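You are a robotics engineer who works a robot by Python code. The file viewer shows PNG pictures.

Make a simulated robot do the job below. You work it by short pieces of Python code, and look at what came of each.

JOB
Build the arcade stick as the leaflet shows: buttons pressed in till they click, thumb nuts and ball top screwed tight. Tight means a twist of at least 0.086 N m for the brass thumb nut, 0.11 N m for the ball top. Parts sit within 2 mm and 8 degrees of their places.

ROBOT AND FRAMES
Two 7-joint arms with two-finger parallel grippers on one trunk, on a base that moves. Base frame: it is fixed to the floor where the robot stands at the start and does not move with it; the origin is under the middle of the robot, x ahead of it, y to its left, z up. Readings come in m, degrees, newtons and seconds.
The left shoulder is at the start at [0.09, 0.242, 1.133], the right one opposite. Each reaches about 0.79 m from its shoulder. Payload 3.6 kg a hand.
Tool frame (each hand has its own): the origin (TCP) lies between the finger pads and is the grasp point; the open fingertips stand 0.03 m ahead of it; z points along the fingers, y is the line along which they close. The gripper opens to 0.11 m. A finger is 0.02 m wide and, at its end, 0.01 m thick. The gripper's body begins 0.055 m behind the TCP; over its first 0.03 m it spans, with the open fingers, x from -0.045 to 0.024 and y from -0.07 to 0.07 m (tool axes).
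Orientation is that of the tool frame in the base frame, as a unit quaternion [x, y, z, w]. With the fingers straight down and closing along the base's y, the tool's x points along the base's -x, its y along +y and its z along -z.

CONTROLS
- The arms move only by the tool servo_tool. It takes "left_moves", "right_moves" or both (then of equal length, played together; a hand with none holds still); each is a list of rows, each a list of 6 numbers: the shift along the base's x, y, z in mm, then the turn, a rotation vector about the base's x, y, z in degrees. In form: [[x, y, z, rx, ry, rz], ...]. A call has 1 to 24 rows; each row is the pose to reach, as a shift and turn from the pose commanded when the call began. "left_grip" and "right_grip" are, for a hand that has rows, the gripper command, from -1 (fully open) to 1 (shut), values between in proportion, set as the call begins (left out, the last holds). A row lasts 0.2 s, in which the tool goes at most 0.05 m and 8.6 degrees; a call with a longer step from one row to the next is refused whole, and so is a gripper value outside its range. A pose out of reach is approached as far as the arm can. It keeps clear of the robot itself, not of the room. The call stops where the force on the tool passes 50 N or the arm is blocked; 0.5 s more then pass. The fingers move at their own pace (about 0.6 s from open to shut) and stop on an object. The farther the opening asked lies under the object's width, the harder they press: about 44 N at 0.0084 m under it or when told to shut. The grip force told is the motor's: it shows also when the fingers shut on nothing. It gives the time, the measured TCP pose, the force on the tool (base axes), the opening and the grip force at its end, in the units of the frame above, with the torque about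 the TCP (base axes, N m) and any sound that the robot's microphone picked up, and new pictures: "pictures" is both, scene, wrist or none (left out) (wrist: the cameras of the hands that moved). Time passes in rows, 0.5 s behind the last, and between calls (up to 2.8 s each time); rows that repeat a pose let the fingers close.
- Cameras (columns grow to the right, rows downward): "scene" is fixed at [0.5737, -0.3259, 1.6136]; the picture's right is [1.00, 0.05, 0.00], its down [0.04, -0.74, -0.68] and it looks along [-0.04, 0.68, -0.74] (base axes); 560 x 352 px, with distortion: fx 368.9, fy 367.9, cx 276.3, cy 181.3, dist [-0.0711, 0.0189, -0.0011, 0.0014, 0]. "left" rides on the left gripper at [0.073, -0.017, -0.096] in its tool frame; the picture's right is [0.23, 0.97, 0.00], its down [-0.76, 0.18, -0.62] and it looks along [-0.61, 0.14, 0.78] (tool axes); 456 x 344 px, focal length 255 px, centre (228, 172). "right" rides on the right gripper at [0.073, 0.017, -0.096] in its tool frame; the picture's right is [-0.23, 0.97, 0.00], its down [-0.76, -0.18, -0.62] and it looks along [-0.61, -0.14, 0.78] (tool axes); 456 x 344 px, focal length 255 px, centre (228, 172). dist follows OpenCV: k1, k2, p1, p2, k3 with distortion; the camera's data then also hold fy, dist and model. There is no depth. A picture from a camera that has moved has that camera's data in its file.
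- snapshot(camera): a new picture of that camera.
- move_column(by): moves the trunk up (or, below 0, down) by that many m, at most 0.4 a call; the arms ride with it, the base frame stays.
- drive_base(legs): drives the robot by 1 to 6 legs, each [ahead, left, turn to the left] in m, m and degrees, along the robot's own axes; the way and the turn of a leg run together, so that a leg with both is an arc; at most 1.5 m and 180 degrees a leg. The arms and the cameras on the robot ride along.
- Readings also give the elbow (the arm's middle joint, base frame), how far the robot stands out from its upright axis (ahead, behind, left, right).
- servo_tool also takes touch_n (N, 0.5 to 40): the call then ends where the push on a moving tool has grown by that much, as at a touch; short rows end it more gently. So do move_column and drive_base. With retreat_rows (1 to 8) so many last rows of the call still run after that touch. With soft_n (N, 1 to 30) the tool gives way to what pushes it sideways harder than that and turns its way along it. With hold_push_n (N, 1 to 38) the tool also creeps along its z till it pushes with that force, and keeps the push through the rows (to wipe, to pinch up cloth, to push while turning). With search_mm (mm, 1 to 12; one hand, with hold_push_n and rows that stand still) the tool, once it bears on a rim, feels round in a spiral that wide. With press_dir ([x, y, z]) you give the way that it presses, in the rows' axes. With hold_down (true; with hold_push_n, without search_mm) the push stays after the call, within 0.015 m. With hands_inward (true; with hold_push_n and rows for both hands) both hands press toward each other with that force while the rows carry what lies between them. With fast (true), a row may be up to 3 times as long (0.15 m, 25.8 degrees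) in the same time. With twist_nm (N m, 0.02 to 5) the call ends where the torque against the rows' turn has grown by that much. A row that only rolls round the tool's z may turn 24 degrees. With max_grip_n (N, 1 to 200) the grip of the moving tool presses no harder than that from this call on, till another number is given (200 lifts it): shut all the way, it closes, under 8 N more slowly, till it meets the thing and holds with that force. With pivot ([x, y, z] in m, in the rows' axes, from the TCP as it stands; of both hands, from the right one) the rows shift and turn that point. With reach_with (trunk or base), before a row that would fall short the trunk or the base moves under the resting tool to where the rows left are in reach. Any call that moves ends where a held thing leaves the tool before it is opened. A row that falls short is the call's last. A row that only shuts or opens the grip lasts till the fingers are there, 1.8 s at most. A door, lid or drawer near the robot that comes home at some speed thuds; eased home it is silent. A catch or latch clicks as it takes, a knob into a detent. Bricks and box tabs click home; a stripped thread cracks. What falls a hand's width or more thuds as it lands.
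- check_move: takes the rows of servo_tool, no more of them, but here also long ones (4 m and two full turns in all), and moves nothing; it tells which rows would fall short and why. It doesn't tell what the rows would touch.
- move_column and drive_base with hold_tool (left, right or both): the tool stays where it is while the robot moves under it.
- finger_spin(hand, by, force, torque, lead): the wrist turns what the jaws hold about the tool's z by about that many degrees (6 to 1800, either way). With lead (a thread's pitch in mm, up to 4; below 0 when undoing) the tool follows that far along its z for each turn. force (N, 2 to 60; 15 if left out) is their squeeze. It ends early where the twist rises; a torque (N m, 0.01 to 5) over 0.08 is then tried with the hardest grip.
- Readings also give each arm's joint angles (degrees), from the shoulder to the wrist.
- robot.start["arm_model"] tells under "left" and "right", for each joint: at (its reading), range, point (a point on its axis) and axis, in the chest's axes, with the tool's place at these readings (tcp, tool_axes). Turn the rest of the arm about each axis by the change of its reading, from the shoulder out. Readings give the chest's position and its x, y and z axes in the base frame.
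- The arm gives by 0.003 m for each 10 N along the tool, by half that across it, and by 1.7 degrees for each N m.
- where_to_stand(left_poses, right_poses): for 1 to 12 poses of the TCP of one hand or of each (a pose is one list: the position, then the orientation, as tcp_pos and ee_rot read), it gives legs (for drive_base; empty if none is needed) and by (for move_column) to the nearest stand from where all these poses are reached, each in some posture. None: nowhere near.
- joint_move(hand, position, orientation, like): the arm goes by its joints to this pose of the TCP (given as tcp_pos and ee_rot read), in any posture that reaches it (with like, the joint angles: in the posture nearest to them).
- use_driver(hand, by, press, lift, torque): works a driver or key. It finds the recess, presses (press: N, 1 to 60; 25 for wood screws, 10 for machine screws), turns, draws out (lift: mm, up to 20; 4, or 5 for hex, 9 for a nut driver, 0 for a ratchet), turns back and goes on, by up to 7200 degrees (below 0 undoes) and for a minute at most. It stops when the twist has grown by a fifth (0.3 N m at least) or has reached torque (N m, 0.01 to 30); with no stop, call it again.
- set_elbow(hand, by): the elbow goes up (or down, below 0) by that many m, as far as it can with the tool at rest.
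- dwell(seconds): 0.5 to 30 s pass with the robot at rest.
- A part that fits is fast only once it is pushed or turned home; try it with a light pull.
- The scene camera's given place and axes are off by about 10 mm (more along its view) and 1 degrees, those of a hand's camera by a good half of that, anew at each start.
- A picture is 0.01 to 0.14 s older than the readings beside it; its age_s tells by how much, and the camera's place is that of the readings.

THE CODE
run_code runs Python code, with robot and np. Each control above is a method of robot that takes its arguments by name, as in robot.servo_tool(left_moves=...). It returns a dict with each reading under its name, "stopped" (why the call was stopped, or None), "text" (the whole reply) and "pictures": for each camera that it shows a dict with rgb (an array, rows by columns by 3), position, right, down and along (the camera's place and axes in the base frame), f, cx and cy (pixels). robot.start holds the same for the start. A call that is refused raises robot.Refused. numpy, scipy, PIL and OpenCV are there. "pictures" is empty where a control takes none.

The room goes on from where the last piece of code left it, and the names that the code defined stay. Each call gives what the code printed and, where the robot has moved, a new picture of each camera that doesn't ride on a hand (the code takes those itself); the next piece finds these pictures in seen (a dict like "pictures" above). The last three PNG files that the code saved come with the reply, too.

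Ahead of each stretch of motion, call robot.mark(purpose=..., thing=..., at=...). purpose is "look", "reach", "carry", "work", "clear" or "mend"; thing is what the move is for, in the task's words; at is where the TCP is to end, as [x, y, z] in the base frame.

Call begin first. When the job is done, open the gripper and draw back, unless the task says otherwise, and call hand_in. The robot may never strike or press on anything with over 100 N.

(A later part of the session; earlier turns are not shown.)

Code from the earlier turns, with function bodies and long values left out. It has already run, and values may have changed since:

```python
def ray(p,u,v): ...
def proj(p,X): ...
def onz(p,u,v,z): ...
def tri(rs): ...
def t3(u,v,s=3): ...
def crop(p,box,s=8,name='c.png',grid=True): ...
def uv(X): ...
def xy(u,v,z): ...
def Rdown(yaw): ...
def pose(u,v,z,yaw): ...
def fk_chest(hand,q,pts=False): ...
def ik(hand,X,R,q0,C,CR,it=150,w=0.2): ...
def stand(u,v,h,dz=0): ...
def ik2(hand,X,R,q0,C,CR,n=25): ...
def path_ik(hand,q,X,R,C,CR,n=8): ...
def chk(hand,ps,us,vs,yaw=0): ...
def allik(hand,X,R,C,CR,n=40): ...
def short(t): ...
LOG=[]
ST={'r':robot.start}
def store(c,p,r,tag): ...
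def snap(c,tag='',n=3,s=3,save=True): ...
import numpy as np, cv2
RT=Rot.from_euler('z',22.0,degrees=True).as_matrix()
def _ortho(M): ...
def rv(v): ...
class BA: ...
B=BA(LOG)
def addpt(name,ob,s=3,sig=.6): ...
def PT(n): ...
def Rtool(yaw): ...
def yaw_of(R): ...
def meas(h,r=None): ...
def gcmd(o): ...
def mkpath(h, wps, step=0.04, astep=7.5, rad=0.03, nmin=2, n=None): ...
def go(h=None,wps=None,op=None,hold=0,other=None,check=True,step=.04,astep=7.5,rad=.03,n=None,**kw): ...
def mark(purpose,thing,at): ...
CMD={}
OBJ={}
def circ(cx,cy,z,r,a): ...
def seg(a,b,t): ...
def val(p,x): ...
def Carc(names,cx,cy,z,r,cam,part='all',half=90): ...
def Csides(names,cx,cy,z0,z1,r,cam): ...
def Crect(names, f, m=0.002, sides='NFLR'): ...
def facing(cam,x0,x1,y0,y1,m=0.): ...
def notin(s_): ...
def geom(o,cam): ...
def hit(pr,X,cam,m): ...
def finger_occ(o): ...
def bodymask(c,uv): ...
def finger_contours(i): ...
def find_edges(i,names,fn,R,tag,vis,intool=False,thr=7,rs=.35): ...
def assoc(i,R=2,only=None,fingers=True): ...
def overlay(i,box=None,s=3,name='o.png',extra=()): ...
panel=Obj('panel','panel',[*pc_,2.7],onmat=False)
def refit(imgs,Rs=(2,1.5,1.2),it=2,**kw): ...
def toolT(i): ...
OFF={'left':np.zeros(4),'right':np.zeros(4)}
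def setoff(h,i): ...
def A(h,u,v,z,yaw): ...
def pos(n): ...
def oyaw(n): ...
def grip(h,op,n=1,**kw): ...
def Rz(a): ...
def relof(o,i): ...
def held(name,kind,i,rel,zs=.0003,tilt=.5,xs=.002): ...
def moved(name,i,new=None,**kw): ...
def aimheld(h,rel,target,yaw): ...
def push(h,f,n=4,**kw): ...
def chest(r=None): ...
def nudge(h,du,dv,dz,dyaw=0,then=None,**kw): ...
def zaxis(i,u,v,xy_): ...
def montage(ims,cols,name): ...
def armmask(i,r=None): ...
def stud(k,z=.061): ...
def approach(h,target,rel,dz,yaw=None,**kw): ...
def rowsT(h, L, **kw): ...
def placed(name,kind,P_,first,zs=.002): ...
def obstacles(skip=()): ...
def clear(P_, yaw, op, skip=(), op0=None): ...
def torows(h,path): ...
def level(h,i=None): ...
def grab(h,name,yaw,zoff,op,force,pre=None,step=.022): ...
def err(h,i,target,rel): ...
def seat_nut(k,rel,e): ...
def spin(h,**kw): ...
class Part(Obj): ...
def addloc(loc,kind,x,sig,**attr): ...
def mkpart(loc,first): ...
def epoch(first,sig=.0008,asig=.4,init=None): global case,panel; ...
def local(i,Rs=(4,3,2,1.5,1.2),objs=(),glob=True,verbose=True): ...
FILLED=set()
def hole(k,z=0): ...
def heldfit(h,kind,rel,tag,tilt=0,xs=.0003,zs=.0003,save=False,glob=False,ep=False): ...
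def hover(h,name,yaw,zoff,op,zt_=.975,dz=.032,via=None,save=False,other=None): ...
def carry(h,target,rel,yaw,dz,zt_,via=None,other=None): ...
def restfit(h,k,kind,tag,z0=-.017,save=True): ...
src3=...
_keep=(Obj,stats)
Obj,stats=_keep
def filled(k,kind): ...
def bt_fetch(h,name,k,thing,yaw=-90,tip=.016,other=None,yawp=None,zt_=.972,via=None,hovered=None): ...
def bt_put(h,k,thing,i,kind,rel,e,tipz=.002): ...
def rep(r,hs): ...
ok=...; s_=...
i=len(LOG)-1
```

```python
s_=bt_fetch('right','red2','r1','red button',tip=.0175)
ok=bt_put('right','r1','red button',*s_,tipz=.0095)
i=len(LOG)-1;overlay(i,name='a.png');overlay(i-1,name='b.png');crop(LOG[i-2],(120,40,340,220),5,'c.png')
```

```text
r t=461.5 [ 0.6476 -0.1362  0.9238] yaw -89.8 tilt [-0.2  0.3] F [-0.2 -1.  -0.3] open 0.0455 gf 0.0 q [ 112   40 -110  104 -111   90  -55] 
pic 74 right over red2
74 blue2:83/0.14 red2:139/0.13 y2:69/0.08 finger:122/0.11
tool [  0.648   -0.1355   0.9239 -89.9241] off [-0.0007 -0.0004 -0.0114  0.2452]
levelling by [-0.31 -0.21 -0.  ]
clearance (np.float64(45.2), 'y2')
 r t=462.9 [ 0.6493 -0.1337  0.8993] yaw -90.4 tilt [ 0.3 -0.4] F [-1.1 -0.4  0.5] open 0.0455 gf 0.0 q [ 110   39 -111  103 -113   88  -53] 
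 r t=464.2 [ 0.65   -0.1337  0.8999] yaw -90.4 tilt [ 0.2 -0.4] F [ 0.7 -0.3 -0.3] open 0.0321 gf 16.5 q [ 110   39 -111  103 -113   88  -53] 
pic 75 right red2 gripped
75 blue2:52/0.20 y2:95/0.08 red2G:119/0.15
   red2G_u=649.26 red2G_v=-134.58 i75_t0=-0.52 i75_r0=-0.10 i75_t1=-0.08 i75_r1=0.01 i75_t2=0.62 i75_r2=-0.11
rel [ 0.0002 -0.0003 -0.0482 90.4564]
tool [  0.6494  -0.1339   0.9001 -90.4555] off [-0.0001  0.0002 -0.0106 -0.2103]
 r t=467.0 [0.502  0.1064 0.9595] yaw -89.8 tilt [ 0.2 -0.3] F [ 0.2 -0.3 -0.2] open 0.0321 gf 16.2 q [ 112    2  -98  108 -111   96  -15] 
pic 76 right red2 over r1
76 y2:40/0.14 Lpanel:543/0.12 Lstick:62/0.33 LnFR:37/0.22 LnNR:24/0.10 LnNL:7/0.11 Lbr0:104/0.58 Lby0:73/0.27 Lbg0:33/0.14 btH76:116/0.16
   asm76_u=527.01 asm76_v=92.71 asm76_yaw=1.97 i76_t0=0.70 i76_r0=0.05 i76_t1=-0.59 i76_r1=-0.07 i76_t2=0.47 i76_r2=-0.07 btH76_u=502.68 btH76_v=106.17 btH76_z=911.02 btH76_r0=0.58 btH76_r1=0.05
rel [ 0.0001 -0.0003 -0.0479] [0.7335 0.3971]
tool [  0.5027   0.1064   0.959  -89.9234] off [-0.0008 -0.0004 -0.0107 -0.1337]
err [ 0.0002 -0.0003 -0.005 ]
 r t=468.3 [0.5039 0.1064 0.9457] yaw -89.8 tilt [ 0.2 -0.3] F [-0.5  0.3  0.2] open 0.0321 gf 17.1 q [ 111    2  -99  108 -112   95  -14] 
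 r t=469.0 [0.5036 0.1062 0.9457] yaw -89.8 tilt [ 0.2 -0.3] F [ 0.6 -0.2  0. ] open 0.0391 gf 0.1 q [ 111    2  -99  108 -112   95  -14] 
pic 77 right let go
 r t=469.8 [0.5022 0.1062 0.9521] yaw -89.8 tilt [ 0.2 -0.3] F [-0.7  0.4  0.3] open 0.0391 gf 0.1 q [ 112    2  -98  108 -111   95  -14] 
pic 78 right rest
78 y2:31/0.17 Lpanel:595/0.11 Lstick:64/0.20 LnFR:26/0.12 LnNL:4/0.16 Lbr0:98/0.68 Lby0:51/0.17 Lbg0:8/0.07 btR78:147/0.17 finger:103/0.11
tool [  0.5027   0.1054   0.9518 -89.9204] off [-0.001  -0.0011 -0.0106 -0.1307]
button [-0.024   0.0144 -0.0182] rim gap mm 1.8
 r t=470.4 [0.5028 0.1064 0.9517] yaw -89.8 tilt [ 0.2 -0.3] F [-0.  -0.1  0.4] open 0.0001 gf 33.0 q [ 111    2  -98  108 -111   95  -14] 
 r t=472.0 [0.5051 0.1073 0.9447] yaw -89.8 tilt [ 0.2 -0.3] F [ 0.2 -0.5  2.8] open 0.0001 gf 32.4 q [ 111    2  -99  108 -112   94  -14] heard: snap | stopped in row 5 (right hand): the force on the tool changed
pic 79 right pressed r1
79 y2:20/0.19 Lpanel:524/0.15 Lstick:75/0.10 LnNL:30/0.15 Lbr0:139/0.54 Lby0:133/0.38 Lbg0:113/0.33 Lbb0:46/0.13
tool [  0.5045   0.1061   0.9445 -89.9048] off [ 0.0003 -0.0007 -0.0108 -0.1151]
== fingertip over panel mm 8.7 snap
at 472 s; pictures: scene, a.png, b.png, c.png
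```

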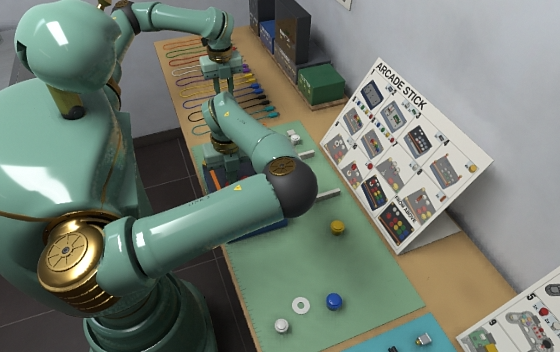

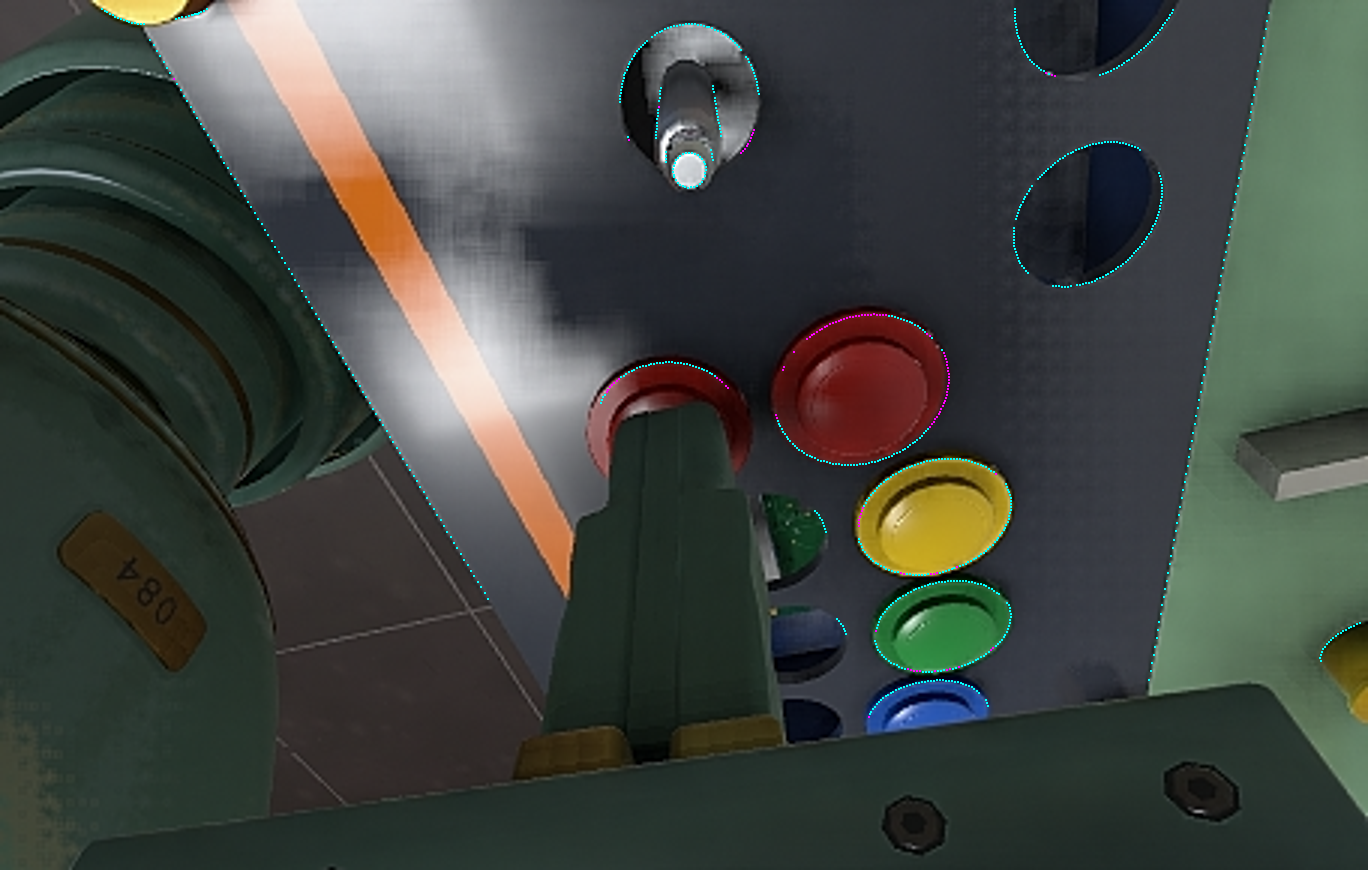

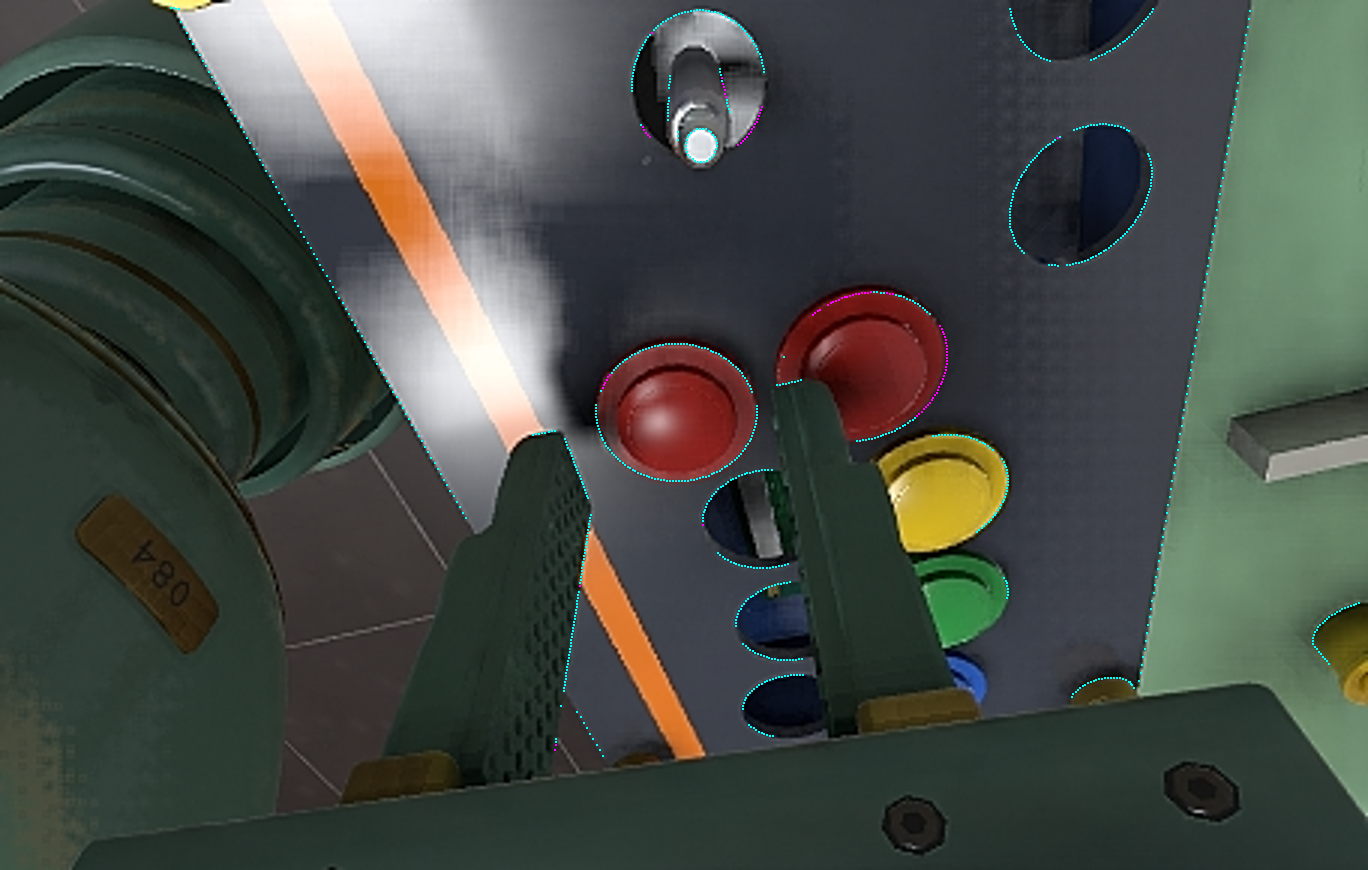

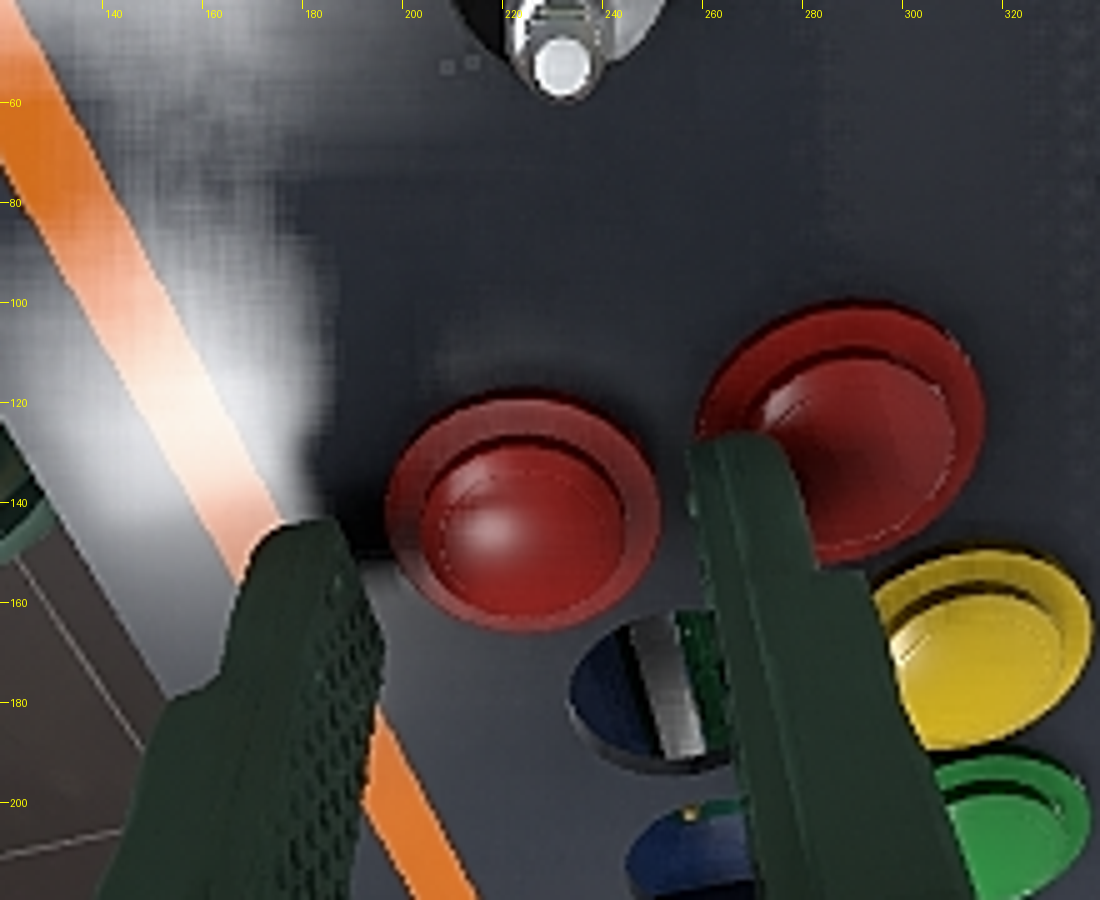

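```python
src3=src3.replace("C.append(Carc([rf,hf],0,0,hf,lambda p:p[rf]-.0003,cam,'near',70))","C.append(Carc([k+'_rn',hf],0,0,hf,k+'_rn',cam,'near',60))")
_keep=(Obj,stats);exec(src3.replace("OBJ={}\n","",1));Obj,stats=_keep
B.add('bt_rn',.0163,.0004);B.add('bw_rn',.0133,.0003)
rec=[i for i in range(52,80) if any(b['i']==i for b in B.edges)]
import time;t0=time.time()
refit(rec,(1.5,1.2),it=2);print(time.time()-t0)
B.show('Lb','Lp','Ls','Ln','bt_','right_');stats(79);setoff('right',79);OFF['right'][2]-=.0008
s_=bt_fetch('right','y2','y1','yellow button',tip=.0175)
ok=bt_put('right','y1','yellow button',*s_,tipz=.0095)
if ok:
    s_=bt_fetch('right','blue2','b1','blue button',tip=.0175)
    ok=bt_put('right','b1','blue button',*s_,tipz=.0095)
i=len(LOG)-1;overlay(i,name='a.png')
```

```text
17.404662370681763
right_t0=7.98(0.07) right_r0=-0.23(0.02) right_t1=3.67(0.05) right_r1=0.05(0.02) right_t2=1.26(0.08) right_r2=0.03(0.01) bt_rf=16.56(0.01) bt_hf=23.00(0.06) bt_rb=14.53(0.01) bt_rp=12.00(0.00) bt_z=1.86(0.06) Lpanel_u=0.59(0.08) Lpanel_v=-0.13(0.07) Lpanel_z=53.92(0.08) Lpanel_yaw=-0.09(0.04) Lstick_u=-4.73(0.10) Lstick_v=69.82(0.08) Lstick_z=7.41(0.15) Lstick_yaw=0.00(0.00) LnFR_u=69.01(0.09) LnFR_v=-108.99(0.09) LnFR_z=54.21(0.09) LnFR_yaw=0.00(0.00) LnFL_u=69.00(0.00) LnFL_v=109.00(0.00) LnFL_z=54.00(0.00) LnFL_yaw=0.00(0.00) LnNR_u=-69.00(0.10) LnNR_v=-108.84(0.10) LnNR_z=54.19(0.13) LnNR_yaw=0.00(0.00) LnNL_u=-68.95(0.14) LnNL_v=108.83(0.09) LnNL_z=53.78(0.30) LnNL_yaw=0.00(0.00) Lbr0_u=14.52(0.08) Lbr0_v=13.95(0.08) Lbr0_z=34.28(0.10) Lbr0_yaw=0.00(0.00) Lby0_u=26.59(0.08) Lby0_v=-22.21(0.08) Lby0_z=34.05(0.10) Lby0_yaw=0.00(0.00) Lbg0_u=26.51(0.08) Lbg0_v=-58.31(0.09) Lbg0_z=33.97(0.11) Lbg0_yaw=0.00(0.00) Lbb0_u=20.51(0.15) Lbb0_v=-94.18(0.37) Lbb0_z=33.95(0.32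) Lbb0_yaw=0.00(0.00) Lbr1_u=-23.39(0.00) Lbr1_v=13.81(0.00) Lbr1_z=33.89(0.00) Lbr1_yaw=0.00(0.00) bt_rn=16.63(0.02)
79 y2:20/0.21 Lpanel:473/0.09 Lstick:75/0.10 LnNL:31/0.10 Lbr0:152/0.11 Lby0:127/0.12 Lbg0:108/0.12 Lbb0:40/0.06
tool [  0.5047   0.1059   0.9443 -89.9226] off [ 0.0005 -0.0009 -0.011  -0.1329]
 r t=474.6 [ 0.7171 -0.0735  0.9264] yaw -89.8 tilt [ 0.2 -0.3] F [ 0.3  0.6 -0.1] open 0.0454 gf 0.0 q [ 110   23 -109   80 -106   91  -62] 
pic 80 right over y2
80 y2:143/0.10 finger:122/0.11
tool [  0.7173  -0.0727   0.9252 -89.8557] off [-0.0005 -0.0001 -0.0109  0.0114]
levelling by [0.27 0.18 0.  ]
clearance (np.float64(78.7), 'Lcase@asm76')
 r t=475.7 [ 0.7174 -0.0741  0.8988] yaw -89.8 tilt [ 0.1 -0.2] F [-0.6 -0.1  0.2] open 0.0454 gf 0.0 q [ 107   22 -109   80 -107   89  -61] 
 r t=477.2 [ 0.7177 -0.0741  0.899 ] yaw -89.8 tilt [-0.  -0.2] F [ 0.3 -0.2  0.6] open 0.0322 gf 16.9 q [ 107   22 -109   79 -107   89  -62] 
pic 81 right y2 gripped
81 y2G:121/0.11
   y2G_u=717.81 y2G_v=-73.40 i81_t0=0.07 i81_r0=-0.00 i81_t1=-0.00 i81_r1=-0.00 i81_t2=-0.42 i81_r2=-0.00
rel [-0.0008 -0.0001 -0.0466 89.8483]
tool [  0.7179  -0.074    0.8983 -89.8482] off [-0.0009 -0.0007 -0.0118  0.1631]
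 r t=479.8 [0.5167 0.0696 0.9581] yaw -90.0 tilt [-0.  -0.2] F [-1.4 -0.6 -0.5] open 0.0322 gf 16.4 q [ 113    9 -100  112 -110   94  -17] 
pic 82 right y2 over y1
82 Lpanel:384/0.10 LnFR:72/0.15 Lbr0:175/0.11 Lby0:119/0.12 Lbg0:49/0.10 Lbr1:164/0.16 btH82:121/0.09
   asm82_u=526.93 asm82_v=92.71 asm82_yaw=1.98 i82_t0=0.30 i82_r0=-0.06 i82_t1=-0.08 i82_r1=-0.05 i82_t2=0.13 i82_r2=-0.00 btH82_u=516.40 btH82_v=70.47 btH82_z=911.63 btH82_r0=0.05 btH82_r1=0.14
rel [-0.0008 -0.0001 -0.0466] [0.2905 0.1698]
tool [  0.5165   0.0699   0.9582 -89.9693] off [-0.0009 -0.0002 -0.0109  0.1939]
err [-0.0002 -0.0003 -0.0059]
 r t=481.1 [0.5166 0.0704 0.946 ] yaw -90.0 tilt [-0.  -0.2] F [-1.2  0.4 -0.1] open 0.0322 gf 17.0 q [ 112    9 -101  112 -111   93  -17] 
 r t=481.8 [0.5182 0.0683 0.9454] yaw -90.0 tilt [-0.1 -0.1] F [ 0.4 -0.3  0.2] open 0.0391 gf 0.1 q [ 112    9 -101  112 -111   93  -17] 
pic 83 right let go
 r t=482.7 [0.5173 0.0688 0.9521] yaw -90.0 tilt [-0.1 -0.1] F [1.4 1.  0.5] open 0.0391 gf 0.0 q [ 113    9 -100  112 -110   93  -17] 
pic 84 right rest
84 Lpanel:422/0.09 LnFR:73/0.14 LnNR:20/0.11 Lbr0:182/0.12 Lby0:113/0.13 Lbr1:169/0.17 btR84:140/0.07 finger:114/0.16
tool [  0.5171   0.0687   0.9516 -89.933 ] off [-0.     -0.001  -0.0109  0.2302]
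button [-0.0121 -0.0218 -0.0184] rim gap mm 1.55
 r t=483.3 [0.517  0.0686 0.9522] yaw -90.0 tilt [-0.2  0. ] F [-0.1  0.4 -0.7] open 0.0001 gf 34.1 q [ 113    9 -100  112 -110   93  -17] 
 r t=484.9 [0.5161 0.0709 0.9449] yaw -90.0 tilt [-0.1 -0.1] F [1.1 0.3 1.8] open 0.0001 gf 34.9 q [ 112    9 -101  112 -111   93  -16] heard: snap | stopped in row 5 (right hand): the force on the tool changed
pic 85 right pressed y1
85 Lpanel:304/0.12 LnFR:65/0.20 Lbr0:187/0.13 Lby0:152/0.13 Lbg0:112/0.12 Lbb0:76/0.14 Lbr1:174/0.17
tool [  0.5166   0.0702   0.9442 -89.9486] off [ 0.0003 -0.001  -0.0116  0.2146]
== fingertip over panel mm 8.5 snap
 r t=487.7 [ 0.6306 -0.2454  0.9237] yaw -90.0 tilt [-0.2 -0.1] F [ 1.1 -0.9  0.9] open 0.0457 gf 0.1 q [ 117   57 -116  108 -112   91  -68] 
pic 86 right over blue2
86 blue2:139/0.13 white2:112/0.15 washer:215/0.11 finger:121/0.13
tool [  0.6305  -0.2451   0.9241 -89.8937] off [-0.0007 -0.0006 -0.0124  0.3209]
levelling by [ 0.01 -0.19  0.  ]
clearance (np.float64(73.4), 'white2')
 r t=488.8 [ 0.6333 -0.2437  0.8989] yaw -90.4 tilt [ 0.4 -0.3] F [-1.2 -0.1 -0.2] open 0.0457 gf 0.1 q [ 114   56 -116  108 -114   88  -66] 
 r t=490.1 [ 0.6333 -0.2439  0.8993] yaw -90.4 tilt [0.3 0. ] F [ 0.2 -0.2  2. ] open 0.032 gf 17.4 q [ 114   56 -116  108 -113   87  -66] 
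pic 87 right blue2 gripped
87 white2:116/0.17 washer:221/0.09 blue2G:113/0.13
   blue2G_u=631.49 blue2G_v=-245.84 i87_t0=-0.41 i87_r0=0.05 i87_t1=-0.61 i87_r1=-0.05 i87_t2=1.21 i87_r2=0.10
rel [ 0.0013 -0.0002 -0.0483 90.3194]
tool [  0.6314  -0.2446   0.9001 -90.3199] off [-0.0007  0.0003 -0.0115  0.001 ]
 r t=492.9 [ 0.5121 -0.      0.9587] yaw -90.0 tilt [ 0.2 -0. ] F [ 0.1 -0.8  0.2] open 0.032 gf 17.1 q [ 115   23 -101  124 -111   94  -19] 
pic 88 right blue2 over b1
88 Lpanel:253/0.10 LnFR:94/0.10 LnNR:25/0.07 Lby0:58/0.10 Lbg0:179/0.09 Lbb0:117/0.09 Lby1:102/0.11 btH88:83/0.08
   asm88_u=526.61 asm88_v=93.13 asm88_yaw=1.94 i88_t0=0.31 i88_r0=-0.02 i88_t1=-0.42 i88_r1=0.04 i88_t2=0.31 i88_r2=-0.01 btH88_u=512.49 btH88_v=-1.87 btH88_z=910.29 btH88_r0=-0.11 btH88_r1=-0.37
rel [ 0.0013 -0.     -0.0483] [-0.103  -0.2769]
tool [  0.5125  -0.0006   0.9586 -89.987 ] off [-0.0009  0.0005 -0.0119  0.014 ]
err [-0.0003  0.0003 -0.0046]
 r t=494.4 [ 0.5135 -0.0004  0.9512] yaw -90.0 tilt [ 0.2 -0. ] F [-0.9  0.6 -0.2] open 0.032 gf 17.3 q [ 114   22 -102  124 -112   93  -19] stopped in row 5 (right hand): the force on the tool changed
pic 89 right touch
89 Lpanel:206/0.11 LnFR:98/0.13 LnNR:26/0.09 Lby0:65/0.11 Lbg0:186/0.15 Lbb0:106/0.12 Lby1:111/0.10 btH89:81/0.26
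   asm89_u=526.76 asm89_v=93.30 asm89_yaw=1.96 i89_t0=-0.14 i89_r0=0.05 i89_t1=-0.17 i89_r1=-0.00 i89_t2=0.60 i89_r2=0.00 btH89_u=511.99 btH89_v=-0.82 btH89_z=903.48 btH89_r0=1.04 btH89_r1=2.11
rel [ 0.0004 -0.0011 -0.0479] [1.0419 2.1944]
tool [  0.513   -0.0004   0.9514 -89.9717] off [-0.0001  0.0003 -0.0117  0.0293]
touched at [-0.0184 -0.0935 -0.0022]
 r t=495.6 [ 0.5126 -0.0009  0.9459] yaw -90.0 tilt [0. 0.] F [-1.1  2.8  0.1] open 0.032 gf 17.2 q [ 113   23 -102  124 -112   92  -18] 
 r t=496.3 [ 0.5135 -0.0026  0.9471] yaw -90.0 tilt [0. 0.] F [ 0.6 -0.8 -0.1] open 0.0391 gf 0.1 q [ 113   23 -102  124 -112   93  -18] 
pic 90 right let go
 r t=497.0 [ 0.5132 -0.0023  0.9518] yaw -90.0 tilt [0. 0.] F [0.2 0.8 0.3] open 0.0391 gf 0.0 q [ 114   23 -102  124 -112   93  -19] 
pic 91 right rest
91 Lpanel:243/0.09 LnFR:99/0.12 LnNR:23/0.07 Lby0:55/0.10 Lbg0:187/0.14 Lbb0:113/0.11 Lby1:105/0.10 btR91:139/0.09 finger:91/0.18
tool [  0.5132  -0.002    0.952  -89.9837] off [-0.0004 -0.0007 -0.0113  0.0174]
button [-0.0181 -0.0941 -0.0187] rim gap mm 1.33
 r t=497.7 [ 0.5133 -0.0018  0.952 ] yaw -90.0 tilt [0. 0.] F [ 0.5 -0.9  0.2] open 0.0 gf 33.9 q [ 114   23 -102  124 -112   93  -19] 
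 r t=499.3 [ 0.5126 -0.001   0.9433] yaw -90.0 tilt [0. 0.] F [ 0.9 -0.2  3.1] open 0.0 gf 33.7 q [ 113   22 -102  124 -112   92  -18] heard: snap | stopped in row 5 (right hand): the force on the tool changed
pic 92 right pressed b1
92 Lpanel:277/0.12 LnFR:102/0.11 LnNR:73/0.07 Lby0:66/0.09 Lbg0:194/0.11 Lbb0:152/0.11 Lby1:117/0.14
tool [  0.5124  -0.0008   0.9443 -89.9907] off [-0.0005 -0.0001 -0.0103  0.0103]
== fingertip over panel mm 8.6 snap
at 499 s; pictures: scene, a.png
```

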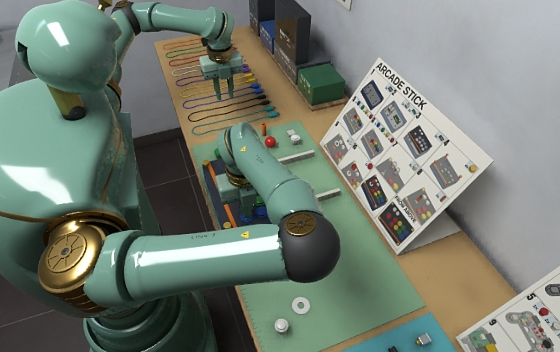

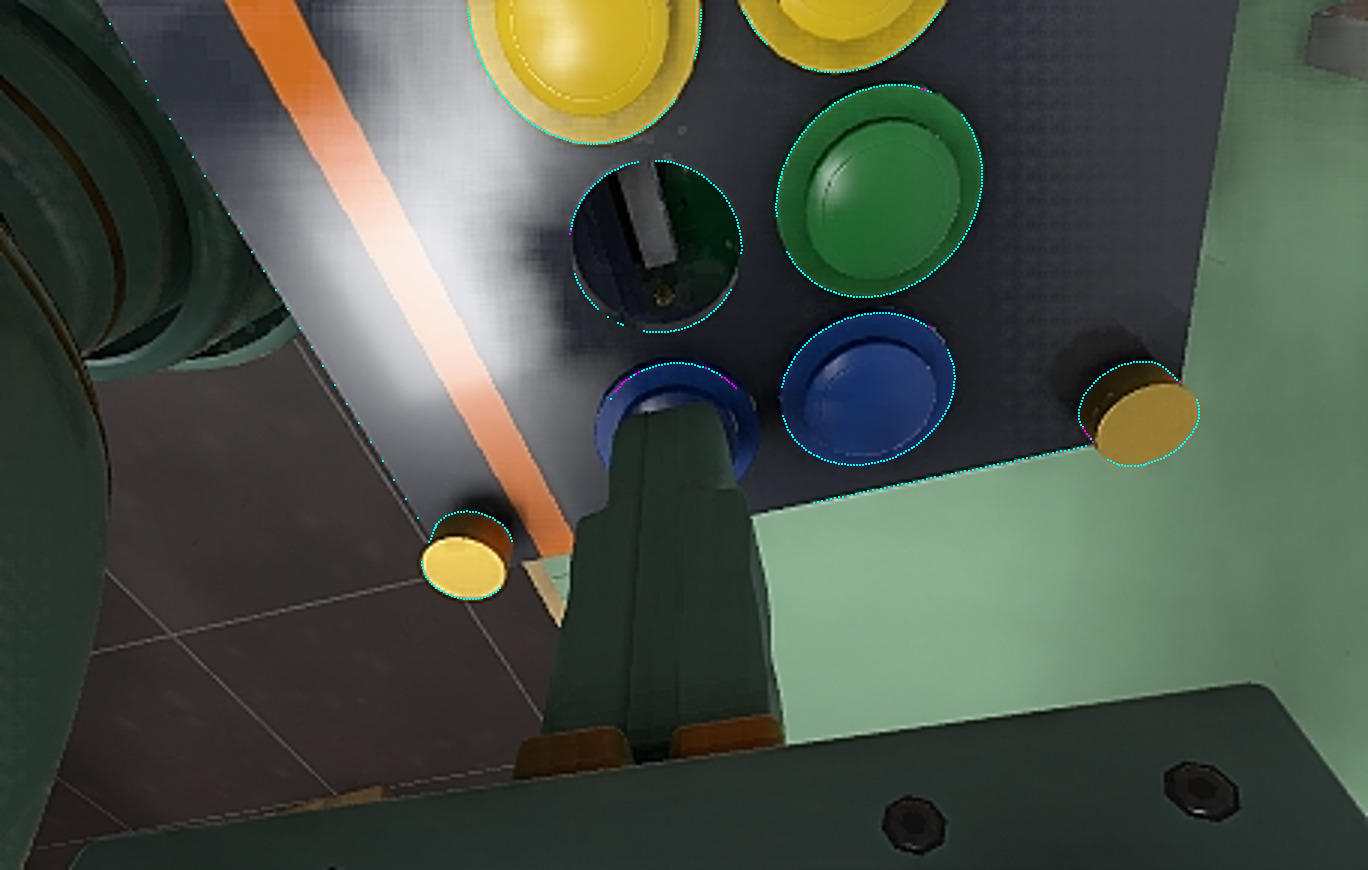

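```python
import inspect
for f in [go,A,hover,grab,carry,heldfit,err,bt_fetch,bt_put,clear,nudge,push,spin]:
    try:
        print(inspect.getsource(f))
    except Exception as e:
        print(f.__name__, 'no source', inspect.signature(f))
for n in ['green1','white1','white2','sleeve','washer','ball']:
    print(n,np.round(pos(n),4))
print(CMD,OFF)
```

```text
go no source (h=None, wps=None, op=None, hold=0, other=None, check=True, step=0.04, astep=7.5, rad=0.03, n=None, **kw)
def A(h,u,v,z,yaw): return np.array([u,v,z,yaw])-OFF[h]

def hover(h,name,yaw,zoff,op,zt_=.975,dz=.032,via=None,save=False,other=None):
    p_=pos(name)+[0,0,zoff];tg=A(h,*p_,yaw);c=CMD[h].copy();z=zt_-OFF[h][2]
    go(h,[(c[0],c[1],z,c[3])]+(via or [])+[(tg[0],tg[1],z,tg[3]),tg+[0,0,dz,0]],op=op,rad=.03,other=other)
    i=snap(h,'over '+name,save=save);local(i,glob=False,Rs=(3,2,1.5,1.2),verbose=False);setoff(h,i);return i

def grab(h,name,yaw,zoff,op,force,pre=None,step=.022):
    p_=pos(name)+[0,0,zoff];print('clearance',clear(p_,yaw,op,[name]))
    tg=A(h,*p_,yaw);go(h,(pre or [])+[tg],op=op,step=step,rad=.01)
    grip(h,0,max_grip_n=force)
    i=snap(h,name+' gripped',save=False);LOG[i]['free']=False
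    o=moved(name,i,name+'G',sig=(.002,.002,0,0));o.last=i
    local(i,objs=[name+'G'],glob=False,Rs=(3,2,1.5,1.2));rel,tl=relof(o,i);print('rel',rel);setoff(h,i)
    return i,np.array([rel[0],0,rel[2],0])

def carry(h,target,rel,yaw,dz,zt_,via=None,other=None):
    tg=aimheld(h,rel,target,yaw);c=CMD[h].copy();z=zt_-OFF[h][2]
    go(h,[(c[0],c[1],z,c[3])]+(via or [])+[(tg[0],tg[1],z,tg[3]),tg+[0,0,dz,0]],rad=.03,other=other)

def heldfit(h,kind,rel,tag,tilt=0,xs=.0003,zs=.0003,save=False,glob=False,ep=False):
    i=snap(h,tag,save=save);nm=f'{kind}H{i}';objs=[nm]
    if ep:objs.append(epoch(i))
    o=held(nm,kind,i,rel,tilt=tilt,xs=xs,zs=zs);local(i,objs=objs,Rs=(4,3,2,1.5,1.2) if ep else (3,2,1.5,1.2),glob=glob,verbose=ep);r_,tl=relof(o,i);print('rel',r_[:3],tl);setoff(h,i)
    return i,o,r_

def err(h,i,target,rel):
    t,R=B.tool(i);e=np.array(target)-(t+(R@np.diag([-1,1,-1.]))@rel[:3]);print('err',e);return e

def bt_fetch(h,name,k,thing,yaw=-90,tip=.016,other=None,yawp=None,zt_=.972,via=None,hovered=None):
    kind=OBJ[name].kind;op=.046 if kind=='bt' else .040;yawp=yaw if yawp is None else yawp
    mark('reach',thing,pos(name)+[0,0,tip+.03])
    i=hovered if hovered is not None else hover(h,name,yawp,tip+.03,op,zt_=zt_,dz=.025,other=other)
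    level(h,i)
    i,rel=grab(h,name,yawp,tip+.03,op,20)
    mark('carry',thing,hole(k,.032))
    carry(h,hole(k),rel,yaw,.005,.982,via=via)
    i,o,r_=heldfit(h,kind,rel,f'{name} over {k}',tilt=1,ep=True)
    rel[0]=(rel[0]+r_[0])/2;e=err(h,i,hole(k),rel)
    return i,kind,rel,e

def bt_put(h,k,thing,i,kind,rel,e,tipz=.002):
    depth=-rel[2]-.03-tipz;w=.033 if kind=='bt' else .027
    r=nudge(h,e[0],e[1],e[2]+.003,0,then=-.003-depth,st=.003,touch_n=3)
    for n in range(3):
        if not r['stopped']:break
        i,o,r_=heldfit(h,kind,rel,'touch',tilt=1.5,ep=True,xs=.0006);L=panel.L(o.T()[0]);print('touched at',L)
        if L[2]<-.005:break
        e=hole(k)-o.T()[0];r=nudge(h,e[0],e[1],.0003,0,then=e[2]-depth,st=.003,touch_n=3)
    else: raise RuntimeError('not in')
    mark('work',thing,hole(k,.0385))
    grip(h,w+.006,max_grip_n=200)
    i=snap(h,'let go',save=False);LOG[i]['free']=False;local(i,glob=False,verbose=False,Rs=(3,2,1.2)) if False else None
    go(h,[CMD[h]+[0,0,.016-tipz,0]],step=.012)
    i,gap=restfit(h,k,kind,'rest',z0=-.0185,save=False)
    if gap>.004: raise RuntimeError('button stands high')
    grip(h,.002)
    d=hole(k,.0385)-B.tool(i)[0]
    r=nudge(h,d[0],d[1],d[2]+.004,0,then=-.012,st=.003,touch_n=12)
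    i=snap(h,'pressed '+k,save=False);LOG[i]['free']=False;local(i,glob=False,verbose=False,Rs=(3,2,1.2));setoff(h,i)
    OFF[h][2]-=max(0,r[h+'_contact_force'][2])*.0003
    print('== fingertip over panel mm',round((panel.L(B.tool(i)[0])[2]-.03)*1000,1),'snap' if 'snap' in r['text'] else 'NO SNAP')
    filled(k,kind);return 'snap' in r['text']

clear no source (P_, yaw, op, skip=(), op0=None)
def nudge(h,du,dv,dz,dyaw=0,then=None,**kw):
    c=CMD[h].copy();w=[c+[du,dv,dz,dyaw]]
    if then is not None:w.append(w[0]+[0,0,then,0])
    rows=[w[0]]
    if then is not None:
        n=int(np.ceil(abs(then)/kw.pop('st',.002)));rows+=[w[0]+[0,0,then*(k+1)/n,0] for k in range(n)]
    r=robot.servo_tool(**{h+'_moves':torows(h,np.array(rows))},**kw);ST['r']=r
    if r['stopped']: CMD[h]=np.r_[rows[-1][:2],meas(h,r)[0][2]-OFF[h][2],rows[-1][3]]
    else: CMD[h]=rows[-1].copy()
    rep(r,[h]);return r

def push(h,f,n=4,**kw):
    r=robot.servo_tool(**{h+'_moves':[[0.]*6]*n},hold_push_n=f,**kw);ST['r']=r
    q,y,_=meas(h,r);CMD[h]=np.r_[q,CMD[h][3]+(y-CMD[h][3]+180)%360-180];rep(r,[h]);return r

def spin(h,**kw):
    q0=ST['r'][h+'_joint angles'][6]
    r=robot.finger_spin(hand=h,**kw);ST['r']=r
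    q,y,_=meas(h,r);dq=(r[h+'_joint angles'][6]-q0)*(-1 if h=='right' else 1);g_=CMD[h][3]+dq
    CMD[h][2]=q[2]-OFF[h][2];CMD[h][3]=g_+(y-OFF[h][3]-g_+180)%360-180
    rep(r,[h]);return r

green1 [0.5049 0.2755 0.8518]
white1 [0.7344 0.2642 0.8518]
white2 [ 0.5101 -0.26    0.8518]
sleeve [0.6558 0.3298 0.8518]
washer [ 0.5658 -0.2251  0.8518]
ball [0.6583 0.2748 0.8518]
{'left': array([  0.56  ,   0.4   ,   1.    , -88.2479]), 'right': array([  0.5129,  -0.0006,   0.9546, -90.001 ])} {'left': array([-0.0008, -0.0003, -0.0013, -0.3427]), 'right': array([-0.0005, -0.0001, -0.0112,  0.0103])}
at 499 s; pictures: none, as the robot has not moved
```

```python
j=snap('scene','state',save=True)
print(ST['r']['text'])
for n,zo,op in [('green1',.0475,.046),('white1',.046,.04),('white2',.046,.04),('sleeve',.055,.03),('washer',.031,.05),('ball',.045,.05)]:
    print(n,[(y,round(float(clear(pos(n)+[0,0,zo],y,op,[n])),1)) if np.isscalar(clear(pos(n)+[0,0,zo],y,op,[n])) else (y,clear(pos(n)+[0,0,zo],y,op,[n])) for y in (-45,-70,-90,-110,-135)])
for k in ['g1','w0','w1','st','r0','y0','g0','b0','r1','y1','b1']:
    print(k,np.round(hole(k),4))
```

```text
pic 93 scene state
time_s: 499.3
left_tcp_pos: [0.3676, 0.5818, 0.998]
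left_ee_rot: [0.55, 0.835, -0.001, -0.001]
left_contact_force: [-0.1, -0.1, -0.3]
left_moment: [-0.02, 0.01, 0.02]
left_opening: 0.0259
left_gripper_force: 0.0
left_joint angles: [116.8, 75.7, -97.9, 121.7, 135.9, -115.8, -4.0]
left_elbow: [0.093, 0.6694, 1.1638]
right_tcp_pos: [0.4757, 0.1911, 0.9433]
right_ee_rot: [0.559, 0.829, 0.0, 0.0]
right_contact_force: [0.9, 0.2, 3.1]
right_moment: [-0.01, -0.01, 0.03]
right_opening: 0.0
right_gripper_force: 33.7
right_joint angles: [113.1, 22.5, -102.4, 123.7, -112.5, 92.5, -18.2]
right_elbow: [0.5938, -0.0647, 1.1948]
right joints allow a turn about the tool's z of: [220.0, -160.0]
trunk travel left (down, up): [-0.255, 0.508]
robot x, y, heading: [0.1212, 0.1037, 21.8]
stands out: [0.467, 0.297, 0.604, 0.397]
chest position: [0.1817, 0.1283, 1.1418]
chest axes: [[0.9107, 0.3662, -0.1912], [-0.3731, 0.9278, -0.0001], [0.1773, 0.0714, 0.9816]]
heard: snap
stopped in row 5 (right hand): the force on the tool changed by as much as was asked; the commanded pose now lies on the row's line, as far along as the tool got
green1 [(-45, (np.float64(29.2), 'Lcase@asm89')), (-70, (np.float64(41.4), 'Lcase@asm89')), (-90, (np.float64(51.5), 'Lcase@asm89')), (-110, (np.float64(39.1), 'Lcase@asm89')), (-135, (np.float64(27.9), 'Lcase@asm89'))]
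white1 [(-45, (np.float64(36.4), 'rail2')), (-70, (np.float64(27.7), 'ball')), (-90, (np.float64(27.5), 'ball')), (-110, (np.float64(27.0), 'ball')), (-135, (np.float64(29.9), 'ball'))]
white2 [(-45, (np.float64(201.0), 'Lcase@asm89')), (-70, (np.float64(212.0), 'Lcase@asm89')), (-90, (np.float64(221.3), 'Lcase@asm89')), (-110, (np.float64(210.0), 'Lcase@asm89')), (-135, (np.float64(199.7), 'Lcase@asm89'))]
sleeve [(-45, (np.float64(15.4), 'ball')), (-70, (np.float64(25.5), 'ball')), (-90, (np.float64(29.6), 'ball')), (-110, (np.float64(23.8), 'ball')), (-135, (np.float64(13.5), 'ball'))]
washer [(-45, (np.float64(14.4), 'white2')), (-70, (np.float64(14.5), 'white2')), (-90, (np.float64(17.9), 'white2')), (-110, (np.float64(28.5), 'white2')), (-135, (np.float64(41.5), 'white2'))]
ball [(-45, (np.float64(23.7), 'sleeve')), (-70, (np.float64(27.2), 'white1')), (-90, (np.float64(26.0), 'white1')), (-110, (np.float64(25.5), 'white1')), (-135, (np.float64(20.1), 'sleeve'))]
g1 [0.5172 0.0348 0.9057]
w0 [0.581  0.165  0.9057]
w1 [0.5822 0.131  0.9057]
st [0.5201 0.1631 0.9057]
r0 [0.5409 0.1077 0.9057]
y0 [0.5541 0.0722 0.9057]
g0 [0.5552 0.0361 0.9057]
b0 [ 0.5504 -0.0001  0.9057]
r1 [0.5029 0.1064 0.9057]
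y1 [0.5161 0.0708 0.9057]
b1 [ 0.5124 -0.0014  0.9057]
at 499 s; pictures: scene_93.png
```

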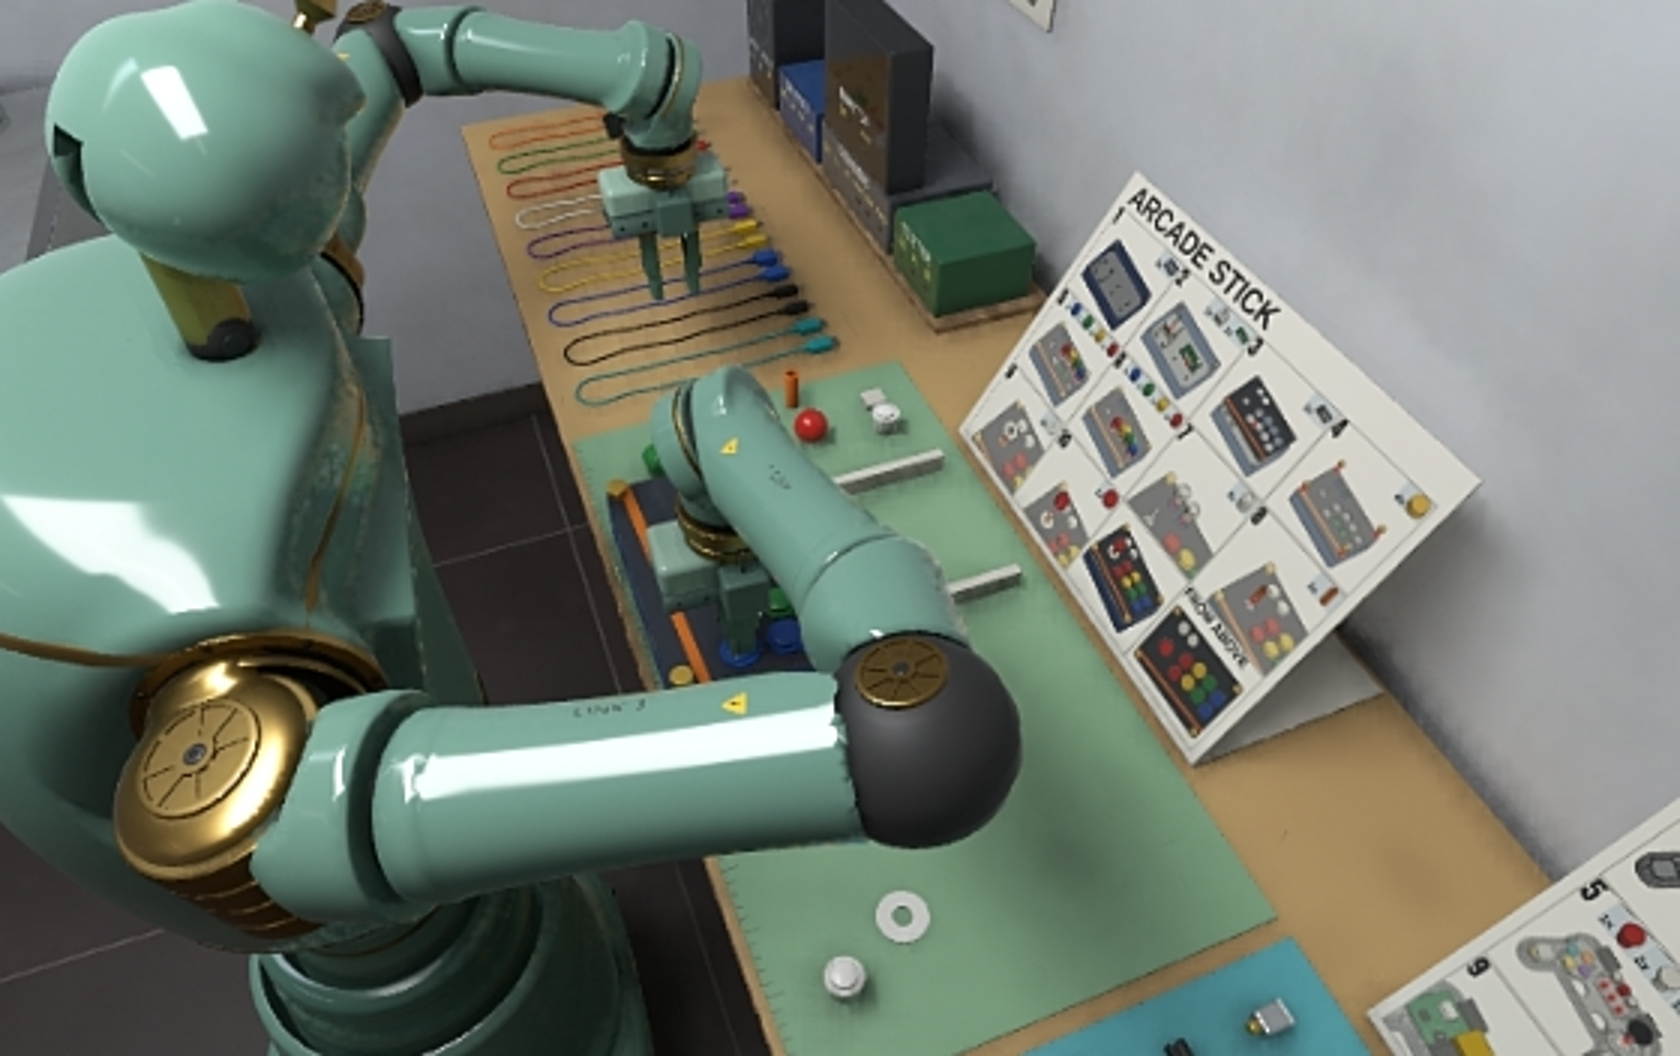

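```python
OFF['left'][2]=-.0035
def hoverwps(h,name,yaw,zoff,zt_=.975,dz=.025,via=None):
    p_=pos(name)+[0,0,zoff];tg=A(h,*p_,yaw);c=CMD[h].copy();z=zt_-OFF[h][2]
    w=[(c[0],c[1],z,c[3])] if c[2]<z-.003 else []
    return w+(via or [])+[(tg[0],tg[1],z,tg[3]),tg+[0,0,dz,0]]
def lookat(h,tag,save=False):
    i=snap(h,tag,save=save);local(i,glob=False,Rs=(3,2,1.5,1.2),verbose=False);setoff(h,i);return i
mark('reach','green button',pos('green1')+[0,0,.0475])
wl=hoverwps('left','green1',-90,.0475,zt_=.975)
wr=hoverwps('right','white2',-90,.046,zt_=.98,dz=.03)
print(np.round(wl,4),np.round(wr,4))
go('left',wl,op=.046,rad=.03,other=('right',wr,.040))
iL=lookat('left','over green1',save=True)
iR=lookat('right','over white2',save=True)
print(pos('green1'),pos('white2'),OFF)
for y in (-80,-90,-100,-110): print(y,clear(hole('w1',.032),y,.033,['Lcase@asm89']),clear(hole('w0',.032),y,.033,['Lcase@asm89']))
```

```text
[[  0.5057   0.2758   0.9785 -89.6573]
 [  0.5057   0.2758   0.9278 -89.6573]] [[  0.5129  -0.0006   0.9912 -90.001 ]
 [  0.5106  -0.2599   0.9912 -90.0103]
 [  0.5106  -0.2599   0.939  -90.0103]]
 l t=501.8 [0.5032 0.2771 0.926 ] yaw -90.0 tilt [-0.1 -0.1] F [-0.2 -0.5 -0.5] open 0.0458 gf 0.0 q [ 106   61 -100  138  118 -101   19] 
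 r t=501.8 [ 0.5099 -0.2603  0.9275] yaw -90.0 tilt [-0.2  0. ] F [-0.1  0.3  0.5] open 0.0398 gf 0.2 q [ 121   76 -117  135 -121   98  -62] 
pic 94 left over green1
94 green1:132/0.12 ball:142/0.13 sleeve:10/0.12 Lcase:75/0.14 Lpanel:16/0.13 finger:69/0.13
tool [  0.5041   0.2771   0.9248 -90.0562] off [-0.0015  0.0014 -0.003  -0.3989]
pic 95 right over white2
95 white2:113/0.20 washer:231/0.12 finger:80/0.18
tool [  0.5097  -0.2604   0.9276 -89.9025] off [-0.0009 -0.0005 -0.0114  0.1079]
[0.5049 0.2755 0.8518] [ 0.5101 -0.26    0.8518] {'left': array([-0.0015,  0.0014, -0.003 , -0.3989]), 'right': array([-0.0009, -0.0005, -0.0114,  0.1079])}
-80 (np.float64(1.2), 'Lbr0@asm89') (np.float64(18.1), 'LnFL@asm89')
-90 (np.float64(2.3), 'Lbr0@asm89') (np.float64(21.1), 'LnFL@asm89')
-100 (np.float64(5.4), 'Lbr0@asm89') (np.float64(23.7), 'Lstick@asm89')
-110 (np.float64(9.6), 'Lbr0@asm89') (np.float64(23.6), 'Lstick@asm89')
at 502 s; pictures: scene, left_94.png, right_95.png
```

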